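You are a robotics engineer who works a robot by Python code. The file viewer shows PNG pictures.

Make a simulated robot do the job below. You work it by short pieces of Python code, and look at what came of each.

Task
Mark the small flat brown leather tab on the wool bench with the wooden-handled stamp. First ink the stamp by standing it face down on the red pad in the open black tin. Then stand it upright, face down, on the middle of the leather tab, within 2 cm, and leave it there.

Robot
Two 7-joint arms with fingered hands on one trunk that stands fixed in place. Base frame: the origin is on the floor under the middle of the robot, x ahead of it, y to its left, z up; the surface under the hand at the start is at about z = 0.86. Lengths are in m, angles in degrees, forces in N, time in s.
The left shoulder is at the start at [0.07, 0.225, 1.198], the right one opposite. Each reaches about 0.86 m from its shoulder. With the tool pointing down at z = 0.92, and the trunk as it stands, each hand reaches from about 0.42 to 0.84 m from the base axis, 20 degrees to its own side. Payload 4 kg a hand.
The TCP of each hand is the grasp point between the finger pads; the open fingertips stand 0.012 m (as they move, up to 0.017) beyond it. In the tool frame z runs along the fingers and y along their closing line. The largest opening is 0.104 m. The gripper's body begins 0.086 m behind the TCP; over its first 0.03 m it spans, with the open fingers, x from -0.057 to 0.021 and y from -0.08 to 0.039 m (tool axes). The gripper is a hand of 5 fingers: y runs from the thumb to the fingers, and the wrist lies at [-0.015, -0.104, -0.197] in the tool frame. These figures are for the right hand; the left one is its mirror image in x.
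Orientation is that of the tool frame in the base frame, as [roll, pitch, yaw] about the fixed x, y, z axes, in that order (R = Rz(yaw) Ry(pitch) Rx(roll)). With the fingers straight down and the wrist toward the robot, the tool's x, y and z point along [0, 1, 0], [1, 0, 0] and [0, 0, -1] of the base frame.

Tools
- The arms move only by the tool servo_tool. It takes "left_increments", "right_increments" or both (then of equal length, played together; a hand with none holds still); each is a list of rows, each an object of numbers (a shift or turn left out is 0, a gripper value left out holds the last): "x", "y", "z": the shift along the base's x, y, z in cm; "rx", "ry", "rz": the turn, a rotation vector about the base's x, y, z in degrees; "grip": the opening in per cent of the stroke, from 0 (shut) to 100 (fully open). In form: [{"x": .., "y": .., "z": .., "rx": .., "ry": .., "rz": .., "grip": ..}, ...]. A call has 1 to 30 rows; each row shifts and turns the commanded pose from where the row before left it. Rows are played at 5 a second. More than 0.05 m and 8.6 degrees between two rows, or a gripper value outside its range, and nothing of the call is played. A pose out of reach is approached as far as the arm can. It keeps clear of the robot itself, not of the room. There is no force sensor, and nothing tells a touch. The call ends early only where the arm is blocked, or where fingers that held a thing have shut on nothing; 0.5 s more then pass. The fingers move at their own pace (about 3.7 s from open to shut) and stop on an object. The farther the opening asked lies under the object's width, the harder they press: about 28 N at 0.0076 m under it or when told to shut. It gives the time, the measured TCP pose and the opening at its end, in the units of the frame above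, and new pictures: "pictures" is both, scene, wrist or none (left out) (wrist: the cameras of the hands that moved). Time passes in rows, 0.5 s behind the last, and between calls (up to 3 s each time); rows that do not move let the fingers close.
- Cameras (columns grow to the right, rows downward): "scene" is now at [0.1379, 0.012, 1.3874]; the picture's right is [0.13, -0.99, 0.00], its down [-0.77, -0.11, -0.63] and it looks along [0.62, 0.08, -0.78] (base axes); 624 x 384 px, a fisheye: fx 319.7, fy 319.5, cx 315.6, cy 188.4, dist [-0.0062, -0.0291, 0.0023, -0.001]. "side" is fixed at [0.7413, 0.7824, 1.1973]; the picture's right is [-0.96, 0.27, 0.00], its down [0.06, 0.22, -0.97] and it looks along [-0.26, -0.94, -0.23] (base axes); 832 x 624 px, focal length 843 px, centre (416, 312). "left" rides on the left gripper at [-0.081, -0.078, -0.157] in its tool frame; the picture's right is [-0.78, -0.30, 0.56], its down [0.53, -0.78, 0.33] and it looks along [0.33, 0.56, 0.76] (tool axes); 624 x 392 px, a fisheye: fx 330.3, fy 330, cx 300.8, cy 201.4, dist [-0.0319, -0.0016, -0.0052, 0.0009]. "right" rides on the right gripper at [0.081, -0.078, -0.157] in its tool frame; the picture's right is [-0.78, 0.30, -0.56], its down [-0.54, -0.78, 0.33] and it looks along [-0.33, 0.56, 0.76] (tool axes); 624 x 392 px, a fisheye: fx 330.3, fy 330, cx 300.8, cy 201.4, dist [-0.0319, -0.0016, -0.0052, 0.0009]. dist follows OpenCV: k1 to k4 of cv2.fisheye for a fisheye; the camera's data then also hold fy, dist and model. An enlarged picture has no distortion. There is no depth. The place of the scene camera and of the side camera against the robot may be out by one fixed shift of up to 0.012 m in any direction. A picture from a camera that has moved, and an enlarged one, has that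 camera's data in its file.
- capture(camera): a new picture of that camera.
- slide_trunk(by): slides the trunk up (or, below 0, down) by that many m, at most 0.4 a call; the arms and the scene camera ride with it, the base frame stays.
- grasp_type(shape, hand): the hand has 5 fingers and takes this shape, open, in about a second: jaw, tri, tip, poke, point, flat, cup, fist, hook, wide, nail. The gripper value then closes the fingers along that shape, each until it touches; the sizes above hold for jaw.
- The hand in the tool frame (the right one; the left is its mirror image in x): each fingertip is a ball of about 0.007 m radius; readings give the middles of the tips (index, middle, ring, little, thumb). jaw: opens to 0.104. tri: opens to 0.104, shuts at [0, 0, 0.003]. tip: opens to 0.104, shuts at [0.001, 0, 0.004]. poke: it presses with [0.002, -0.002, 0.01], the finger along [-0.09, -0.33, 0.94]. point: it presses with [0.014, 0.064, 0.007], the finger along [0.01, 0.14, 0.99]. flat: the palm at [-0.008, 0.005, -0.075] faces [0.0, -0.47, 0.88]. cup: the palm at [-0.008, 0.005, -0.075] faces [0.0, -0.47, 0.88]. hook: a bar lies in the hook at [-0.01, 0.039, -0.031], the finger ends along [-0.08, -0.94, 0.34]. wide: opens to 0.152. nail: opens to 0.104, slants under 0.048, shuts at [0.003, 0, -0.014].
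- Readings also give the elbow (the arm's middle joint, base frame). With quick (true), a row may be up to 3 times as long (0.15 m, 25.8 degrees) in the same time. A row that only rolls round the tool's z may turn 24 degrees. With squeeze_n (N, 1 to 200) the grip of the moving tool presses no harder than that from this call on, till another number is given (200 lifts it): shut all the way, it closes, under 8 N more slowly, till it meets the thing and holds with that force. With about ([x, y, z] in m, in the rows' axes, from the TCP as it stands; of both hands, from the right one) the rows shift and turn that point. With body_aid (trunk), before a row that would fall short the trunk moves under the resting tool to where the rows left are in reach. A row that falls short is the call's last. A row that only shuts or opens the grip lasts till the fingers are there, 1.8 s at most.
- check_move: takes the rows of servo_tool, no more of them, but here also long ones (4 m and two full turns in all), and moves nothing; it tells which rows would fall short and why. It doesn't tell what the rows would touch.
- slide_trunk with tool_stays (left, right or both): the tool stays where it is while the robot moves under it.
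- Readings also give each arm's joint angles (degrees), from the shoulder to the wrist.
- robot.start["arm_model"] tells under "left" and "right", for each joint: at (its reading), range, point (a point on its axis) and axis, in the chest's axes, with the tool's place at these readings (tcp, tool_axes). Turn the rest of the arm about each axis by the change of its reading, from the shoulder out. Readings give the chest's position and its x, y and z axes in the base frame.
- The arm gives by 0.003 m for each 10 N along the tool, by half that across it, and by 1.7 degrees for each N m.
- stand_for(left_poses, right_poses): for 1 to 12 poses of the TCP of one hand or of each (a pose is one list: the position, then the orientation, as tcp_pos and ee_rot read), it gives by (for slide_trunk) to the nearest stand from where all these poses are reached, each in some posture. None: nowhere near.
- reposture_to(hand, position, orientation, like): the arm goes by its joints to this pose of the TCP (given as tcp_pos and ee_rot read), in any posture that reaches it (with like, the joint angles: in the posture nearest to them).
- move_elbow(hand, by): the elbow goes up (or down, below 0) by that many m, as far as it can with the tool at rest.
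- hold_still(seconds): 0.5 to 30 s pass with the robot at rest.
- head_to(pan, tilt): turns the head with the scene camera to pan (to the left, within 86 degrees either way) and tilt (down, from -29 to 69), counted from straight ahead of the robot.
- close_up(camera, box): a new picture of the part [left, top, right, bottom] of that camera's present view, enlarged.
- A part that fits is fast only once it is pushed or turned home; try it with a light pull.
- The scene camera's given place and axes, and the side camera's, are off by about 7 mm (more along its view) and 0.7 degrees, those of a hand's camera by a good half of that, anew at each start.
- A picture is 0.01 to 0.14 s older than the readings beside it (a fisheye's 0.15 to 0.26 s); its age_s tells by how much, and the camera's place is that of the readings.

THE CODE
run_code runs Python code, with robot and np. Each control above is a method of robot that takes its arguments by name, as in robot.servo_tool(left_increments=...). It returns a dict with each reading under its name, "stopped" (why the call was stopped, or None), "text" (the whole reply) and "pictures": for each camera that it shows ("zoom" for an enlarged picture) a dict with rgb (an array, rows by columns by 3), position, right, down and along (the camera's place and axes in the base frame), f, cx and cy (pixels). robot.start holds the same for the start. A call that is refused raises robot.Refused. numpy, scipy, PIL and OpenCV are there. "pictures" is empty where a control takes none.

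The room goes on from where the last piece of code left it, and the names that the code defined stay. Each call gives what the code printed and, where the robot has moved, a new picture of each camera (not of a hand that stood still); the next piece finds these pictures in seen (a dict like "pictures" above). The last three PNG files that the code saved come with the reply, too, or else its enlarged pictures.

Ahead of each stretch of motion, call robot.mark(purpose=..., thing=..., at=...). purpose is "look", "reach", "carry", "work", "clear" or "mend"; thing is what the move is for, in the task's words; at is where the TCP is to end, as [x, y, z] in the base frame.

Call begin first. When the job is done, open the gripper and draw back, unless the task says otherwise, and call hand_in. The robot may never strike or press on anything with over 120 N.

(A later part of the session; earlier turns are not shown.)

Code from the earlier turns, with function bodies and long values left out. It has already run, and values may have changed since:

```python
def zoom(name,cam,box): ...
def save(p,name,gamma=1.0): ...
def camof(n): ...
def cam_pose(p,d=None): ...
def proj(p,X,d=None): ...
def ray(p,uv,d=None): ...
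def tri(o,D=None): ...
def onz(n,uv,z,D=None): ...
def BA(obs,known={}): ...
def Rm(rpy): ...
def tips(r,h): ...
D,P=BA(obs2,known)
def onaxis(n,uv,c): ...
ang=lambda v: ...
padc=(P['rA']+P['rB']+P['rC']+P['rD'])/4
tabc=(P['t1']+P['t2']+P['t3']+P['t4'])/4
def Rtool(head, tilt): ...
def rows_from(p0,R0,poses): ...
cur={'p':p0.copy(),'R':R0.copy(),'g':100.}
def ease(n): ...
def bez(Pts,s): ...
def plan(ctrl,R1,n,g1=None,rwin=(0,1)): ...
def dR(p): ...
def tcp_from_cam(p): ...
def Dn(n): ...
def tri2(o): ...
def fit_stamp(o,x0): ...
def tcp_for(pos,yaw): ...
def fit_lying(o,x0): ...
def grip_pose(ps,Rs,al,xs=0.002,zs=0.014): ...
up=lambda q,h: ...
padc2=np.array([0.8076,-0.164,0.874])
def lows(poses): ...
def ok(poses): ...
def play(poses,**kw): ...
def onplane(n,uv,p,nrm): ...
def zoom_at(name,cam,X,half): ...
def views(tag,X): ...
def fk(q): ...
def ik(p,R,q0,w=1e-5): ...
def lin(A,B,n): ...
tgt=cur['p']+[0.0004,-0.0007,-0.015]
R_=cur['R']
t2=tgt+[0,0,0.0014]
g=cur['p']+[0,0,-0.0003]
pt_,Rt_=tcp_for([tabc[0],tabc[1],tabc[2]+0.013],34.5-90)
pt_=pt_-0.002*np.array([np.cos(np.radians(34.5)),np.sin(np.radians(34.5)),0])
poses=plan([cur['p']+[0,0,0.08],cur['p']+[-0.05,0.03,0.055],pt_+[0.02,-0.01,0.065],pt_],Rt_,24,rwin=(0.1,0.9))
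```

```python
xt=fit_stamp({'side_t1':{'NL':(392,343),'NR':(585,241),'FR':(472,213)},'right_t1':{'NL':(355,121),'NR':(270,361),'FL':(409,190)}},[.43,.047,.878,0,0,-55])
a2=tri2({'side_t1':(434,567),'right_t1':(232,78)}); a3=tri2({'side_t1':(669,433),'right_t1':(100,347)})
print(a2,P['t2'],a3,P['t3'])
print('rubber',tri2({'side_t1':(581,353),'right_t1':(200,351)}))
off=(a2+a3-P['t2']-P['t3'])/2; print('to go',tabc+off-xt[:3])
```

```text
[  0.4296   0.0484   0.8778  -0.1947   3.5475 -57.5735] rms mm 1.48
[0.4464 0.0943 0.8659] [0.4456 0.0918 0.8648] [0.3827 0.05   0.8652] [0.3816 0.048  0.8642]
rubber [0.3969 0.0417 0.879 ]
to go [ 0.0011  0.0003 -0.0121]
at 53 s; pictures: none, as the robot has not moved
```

```python
tgt=cur['p']+[0.0008,0.0003,-0.0147]; R_=cur['R']
robot.mark(purpose='carry',thing='inked stamp onto the middle of the leather tab',at=tgt.round(4).tolist())
play(plan([tgt],R_,6)+[(tgt,R_)])
t2=tgt+[0,0,0.0015]
robot.mark(purpose='clear',thing='stamp standing on the leather tab',at=(tgt+[0.09,-0.2,0.18]).round(4).tolist())
play([(t2,R_,66),(t2,R_,90)])
save(zoom_at('side_t2','side',tabc+[0,0,0.017],55),'a',0.5)
save(zoom('right_t2','right',[180,155,400,385]),'c',0.6)
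```

```text
stopped None cmd [0.4277 0.0454 0.8795] [180.      23.     124.1165]
t 54.4
right_tcp_pos [0.4271, 0.0457, 0.8807]
right_ee_rot [179.8, 22.9, 124.0]
right_width 0.0608
right_shape jaw
right_fingertips [[0.0066, 0.0403, 0.0042], [-0.0097, 0.0406, 0.0046], [-0.0265, 0.0352, 0.0003], [-0.0425, 0.0355, -0.0123], [-0.0001, -0.0361, 0.0027]]
right_joint angles [73.1, 9.6, -100.2, 115.4, 27.4, -94.4, 66.1]
right_elbow [0.3838, -0.2619, 1.0932]
right joints allow a turn about the tool's z of [30.0, -190.0]
chest position [-0.0008, 0.0002, 1.1958]
stopped None cmd [0.4277 0.0454 0.881 ] [180.      23.     124.1165]
t 55.6
right_tcp_pos [0.4282, 0.0451, 0.8814]
right_ee_rot [-179.8, 22.8, 124.1]
right_width 0.0943
right_shape jaw
right_fingertips [[0.0063, 0.0527, 0.0041], [-0.0115, 0.0542, 0.0048], [-0.0274, 0.0543, 0.0015], [-0.0434, 0.0528, -0.0174], [-0.0004, -0.0553, 0.0032]]
right_joint angles [73.2, 9.8, -100.1, 115.5, 27.7, -94.4, 66.0]
right_elbow [0.3823, -0.2612, 1.0974]
right joints allow a turn about the tool's z of [30.0, -190.0]
chest position [-0.0003, 0.0003, 1.1957]
side_t2 {'position': array([0.7413, 0.7824, 1.1973]), 'right': array([-0.9639,  0.2662,  0.    ]), 'down': array([ 0.06  ,  0.2171, -0.9743]), 'along': array([-0.2594, -0.9391, -0.2253]), 'f': 4780.5, 'cx': -174.0, 'cy': -419.8, 'age_s': 0.049, 'rgb': (624, 832, 3)}
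right_t2 {'position': array([0.2869, 0.1131, 0.9942]), 'right': array([ 0.5252, -0.2467,  0.8144]), 'down': array([-0.2952, -0.9504, -0.0975]), 'along': array([ 0.7981, -0.1892, -0.5721]), 'f': 761.1, 'cx': 344.7, 'cy': 113.4, 'age_s': 0.211, 'rgb': (624, 624, 3)}
at 56 s; pictures: scene, right, side, a.png, c.png
```

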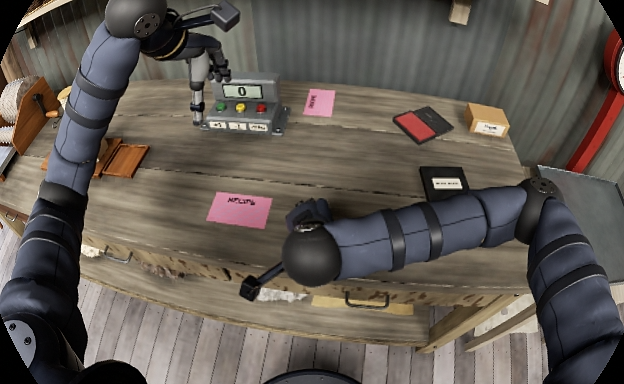

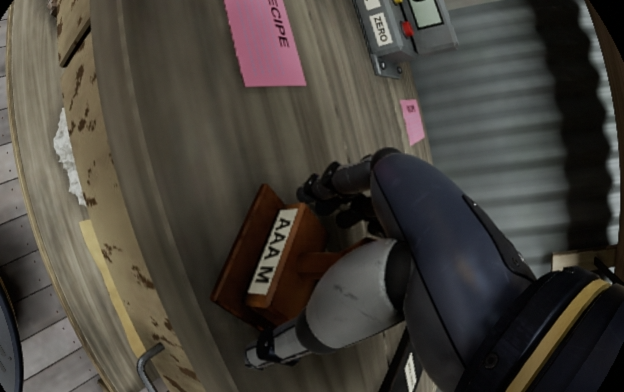

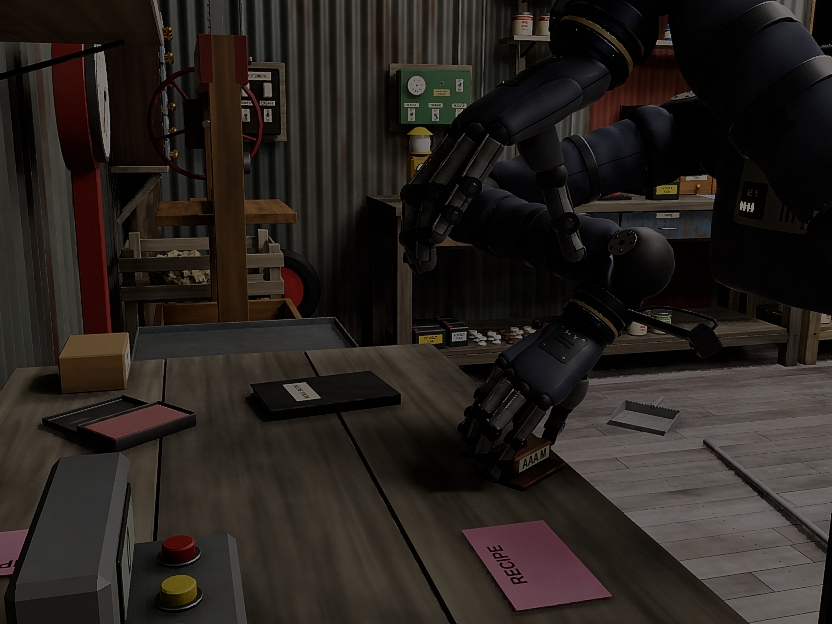

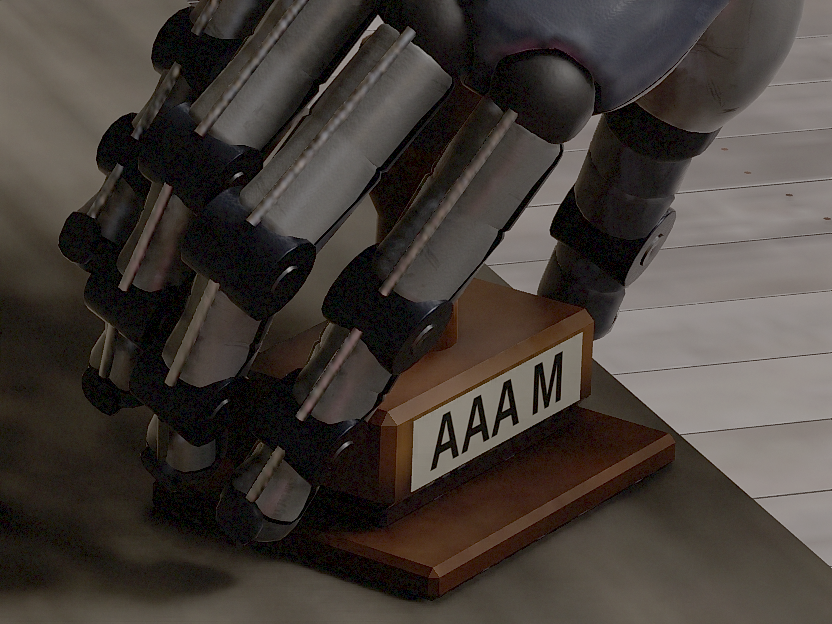

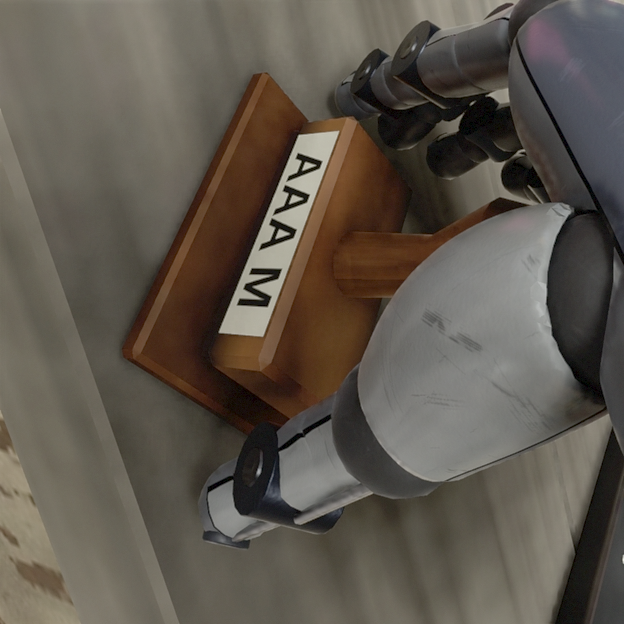

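```python
end=np.array([0.55,-0.15,1.06])
poses=plan([cur['p']+[0,0,0.12],cur['p']+[0,0,0.18],end],Rtool(15,8),15,g1=100,rwin=(0.35,1))
for q in poses[:8]: print(q[0])
if ok(poses):
    robot.mark(purpose='clear',thing='stamp standing on the leather tab',at=end.tolist())
    play(poses)
save(zoom_at('side_e','side',tabc+[0,0,0.025],60),'a',0.5)
save(zoom('scene_e','scene',[280,208,356,280]),'b',0.75)
save(zoom('left_e','left',[525,225,624,335]),'c',0.75)
```

```text
[0.4277 0.0454 0.8848]
[0.4277 0.0454 0.8962]
[0.4278 0.0452 0.9147]
[0.4283 0.0443 0.9393]
[0.4305 0.0409 0.9688]
[0.4367 0.031  1.0003]
[0.4496 0.0104 1.0266]
[ 0.467  -0.0175  1.0429]
every row is in reach
stopped None cmd [ 0.55 -0.15  1.06] [172.  -0. 105.]
t 59.0
right_tcp_pos [0.5517, -0.1503, 1.0598]
right_ee_rot [172.0, 0.0, 104.9]
right_width 0.1008
right_shape jaw
right_fingertips [[0.0057, 0.0572, 0.0027], [-0.0109, 0.0587, 0.0043], [-0.0279, 0.0591, -0.0002], [-0.0433, 0.0566, -0.0187], [-0.0001, -0.0597, 0.0021]]
right_joint angles [77.7, 49.9, -66.8, 118.5, 54.7, -76.9, 51.1]
right_elbow [0.2923, -0.4628, 1.1578]
right joints allow a turn about the tool's z of [130.0, -210.0]
chest position [-0.0003, -0.0002, 1.1968]
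side_e {'position': array([0.7413, 0.7824, 1.1973]), 'right': array([-0.9639,  0.2662,  0.    ]), 'down': array([ 0.06  ,  0.2171, -0.9743]), 'along': array([-0.2594, -0.9391, -0.2253]), 'f': 4382.1, 'cx': -124.8, 'cy': -317.2, 'age_s': 0.033, 'rgb': (624, 832, 3)}
scene_e {'position': array([0.1379, 0.0122, 1.3864]), 'right': array([ 0.1348, -0.9909,  0.0001]), 'down': array([-0.7731, -0.1053, -0.6255]), 'along': array([ 0.6198,  0.0842, -0.7802]), 'f': 2327.8, 'cx': 293.6, 'cy': -104.7, 'age_s': 0.23, 'rgb': (624, 624, 3)}
left_e {'position': array([0.4553, 0.1532, 1.2723]), 'right': array([-0.2968, -0.7765, -0.5558]), 'down': array([-0.7776,  0.5345, -0.3313]), 'along': array([ 0.5543,  0.3338, -0.7624]), 'f': 591.0, 'cx': -489.0, 'cy': 55.8, 'age_s': 0.172, 'rgb': (624, 624, 3)}
at 59 s; pictures: scene, right, side, a.png, b.png, c.png
```

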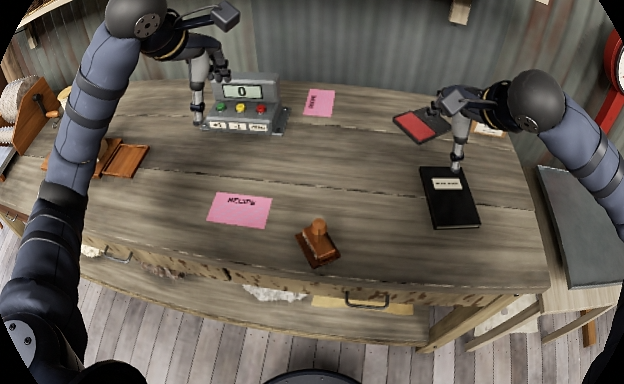

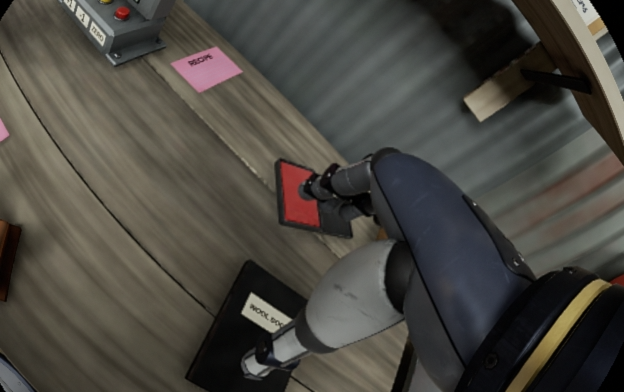

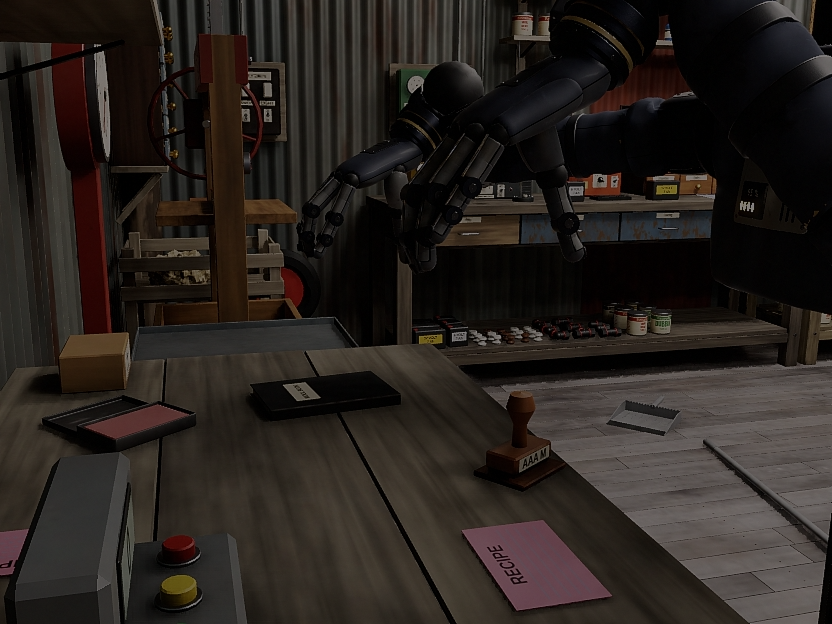

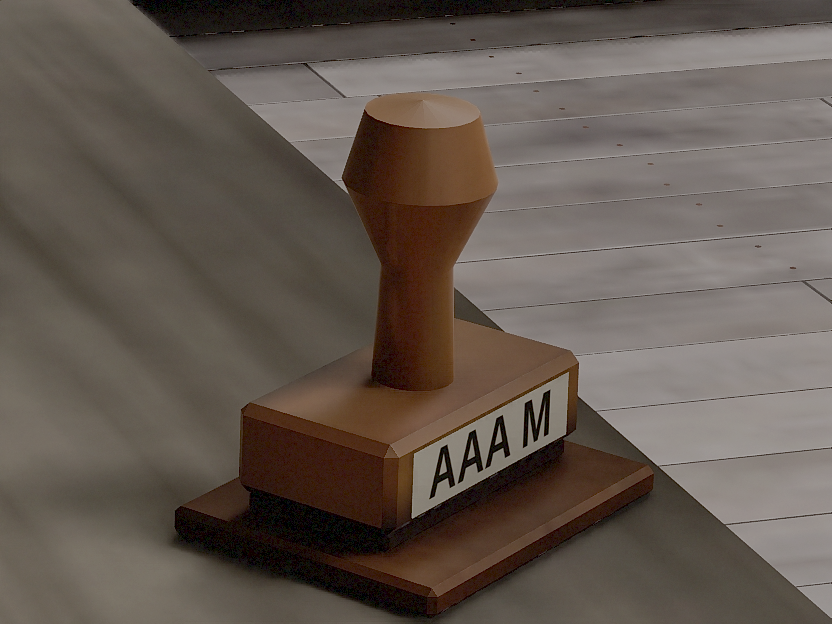

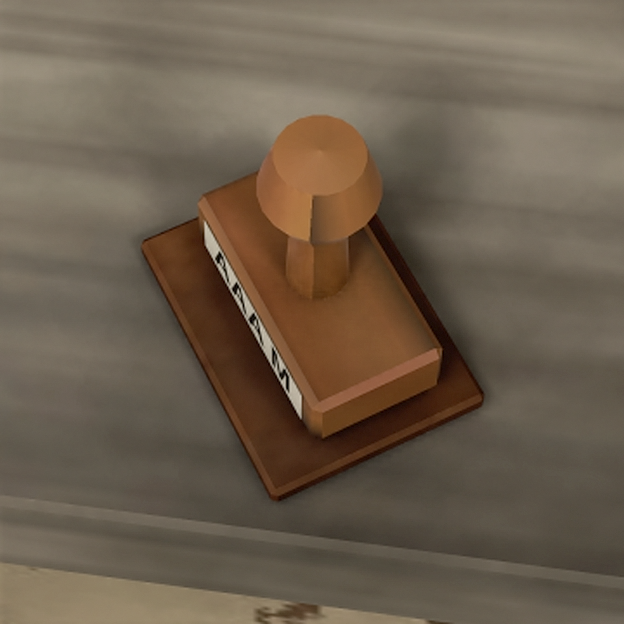

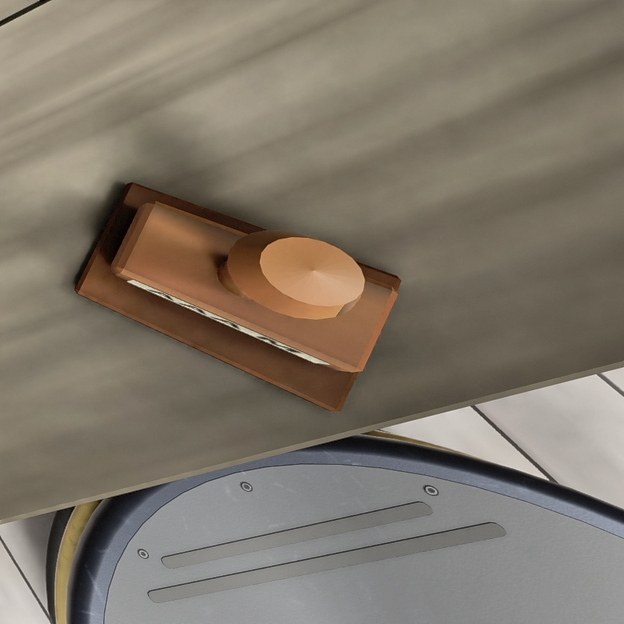

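```python
xe=fit_stamp({'side_e':{'k':(422,101),'NL':(390,444),'NR':(570,351),'FL':(249,403)},'scene_e':{'k':(320,150),'NL':(205,195),'NR':(319,400),'FR':(435,348)},'left_e':{'k':(315,272)}},[.43,.047,.865,0,0,-55])
e2=tri2({'side_e':(432,586),'scene_e':(147,243),'left_e':(80,290)}); e4=onz('scene_e',(478,394),e2[2],D)
mid=(e2+e4)/2; print(mid,tabc,'offset mm',1000*np.linalg.norm((xe[:3]-mid)[:2]))
print('tin moved mm',1000*np.linalg.norm((padc2-padc)[:2]))
```

```text
[  0.4317   0.0454   0.8648   1.0654  -0.1021 -55.1082] rms mm 0.34
[0.4299 0.047  0.8652] [0.4297 0.0465 0.8646] offset mm 2.375618394689555
tin moved mm 4.563224834449008
at 59 s; pictures: none, as the robot has not moved
```

Request:
hand_in()

```text
Handed in.
```

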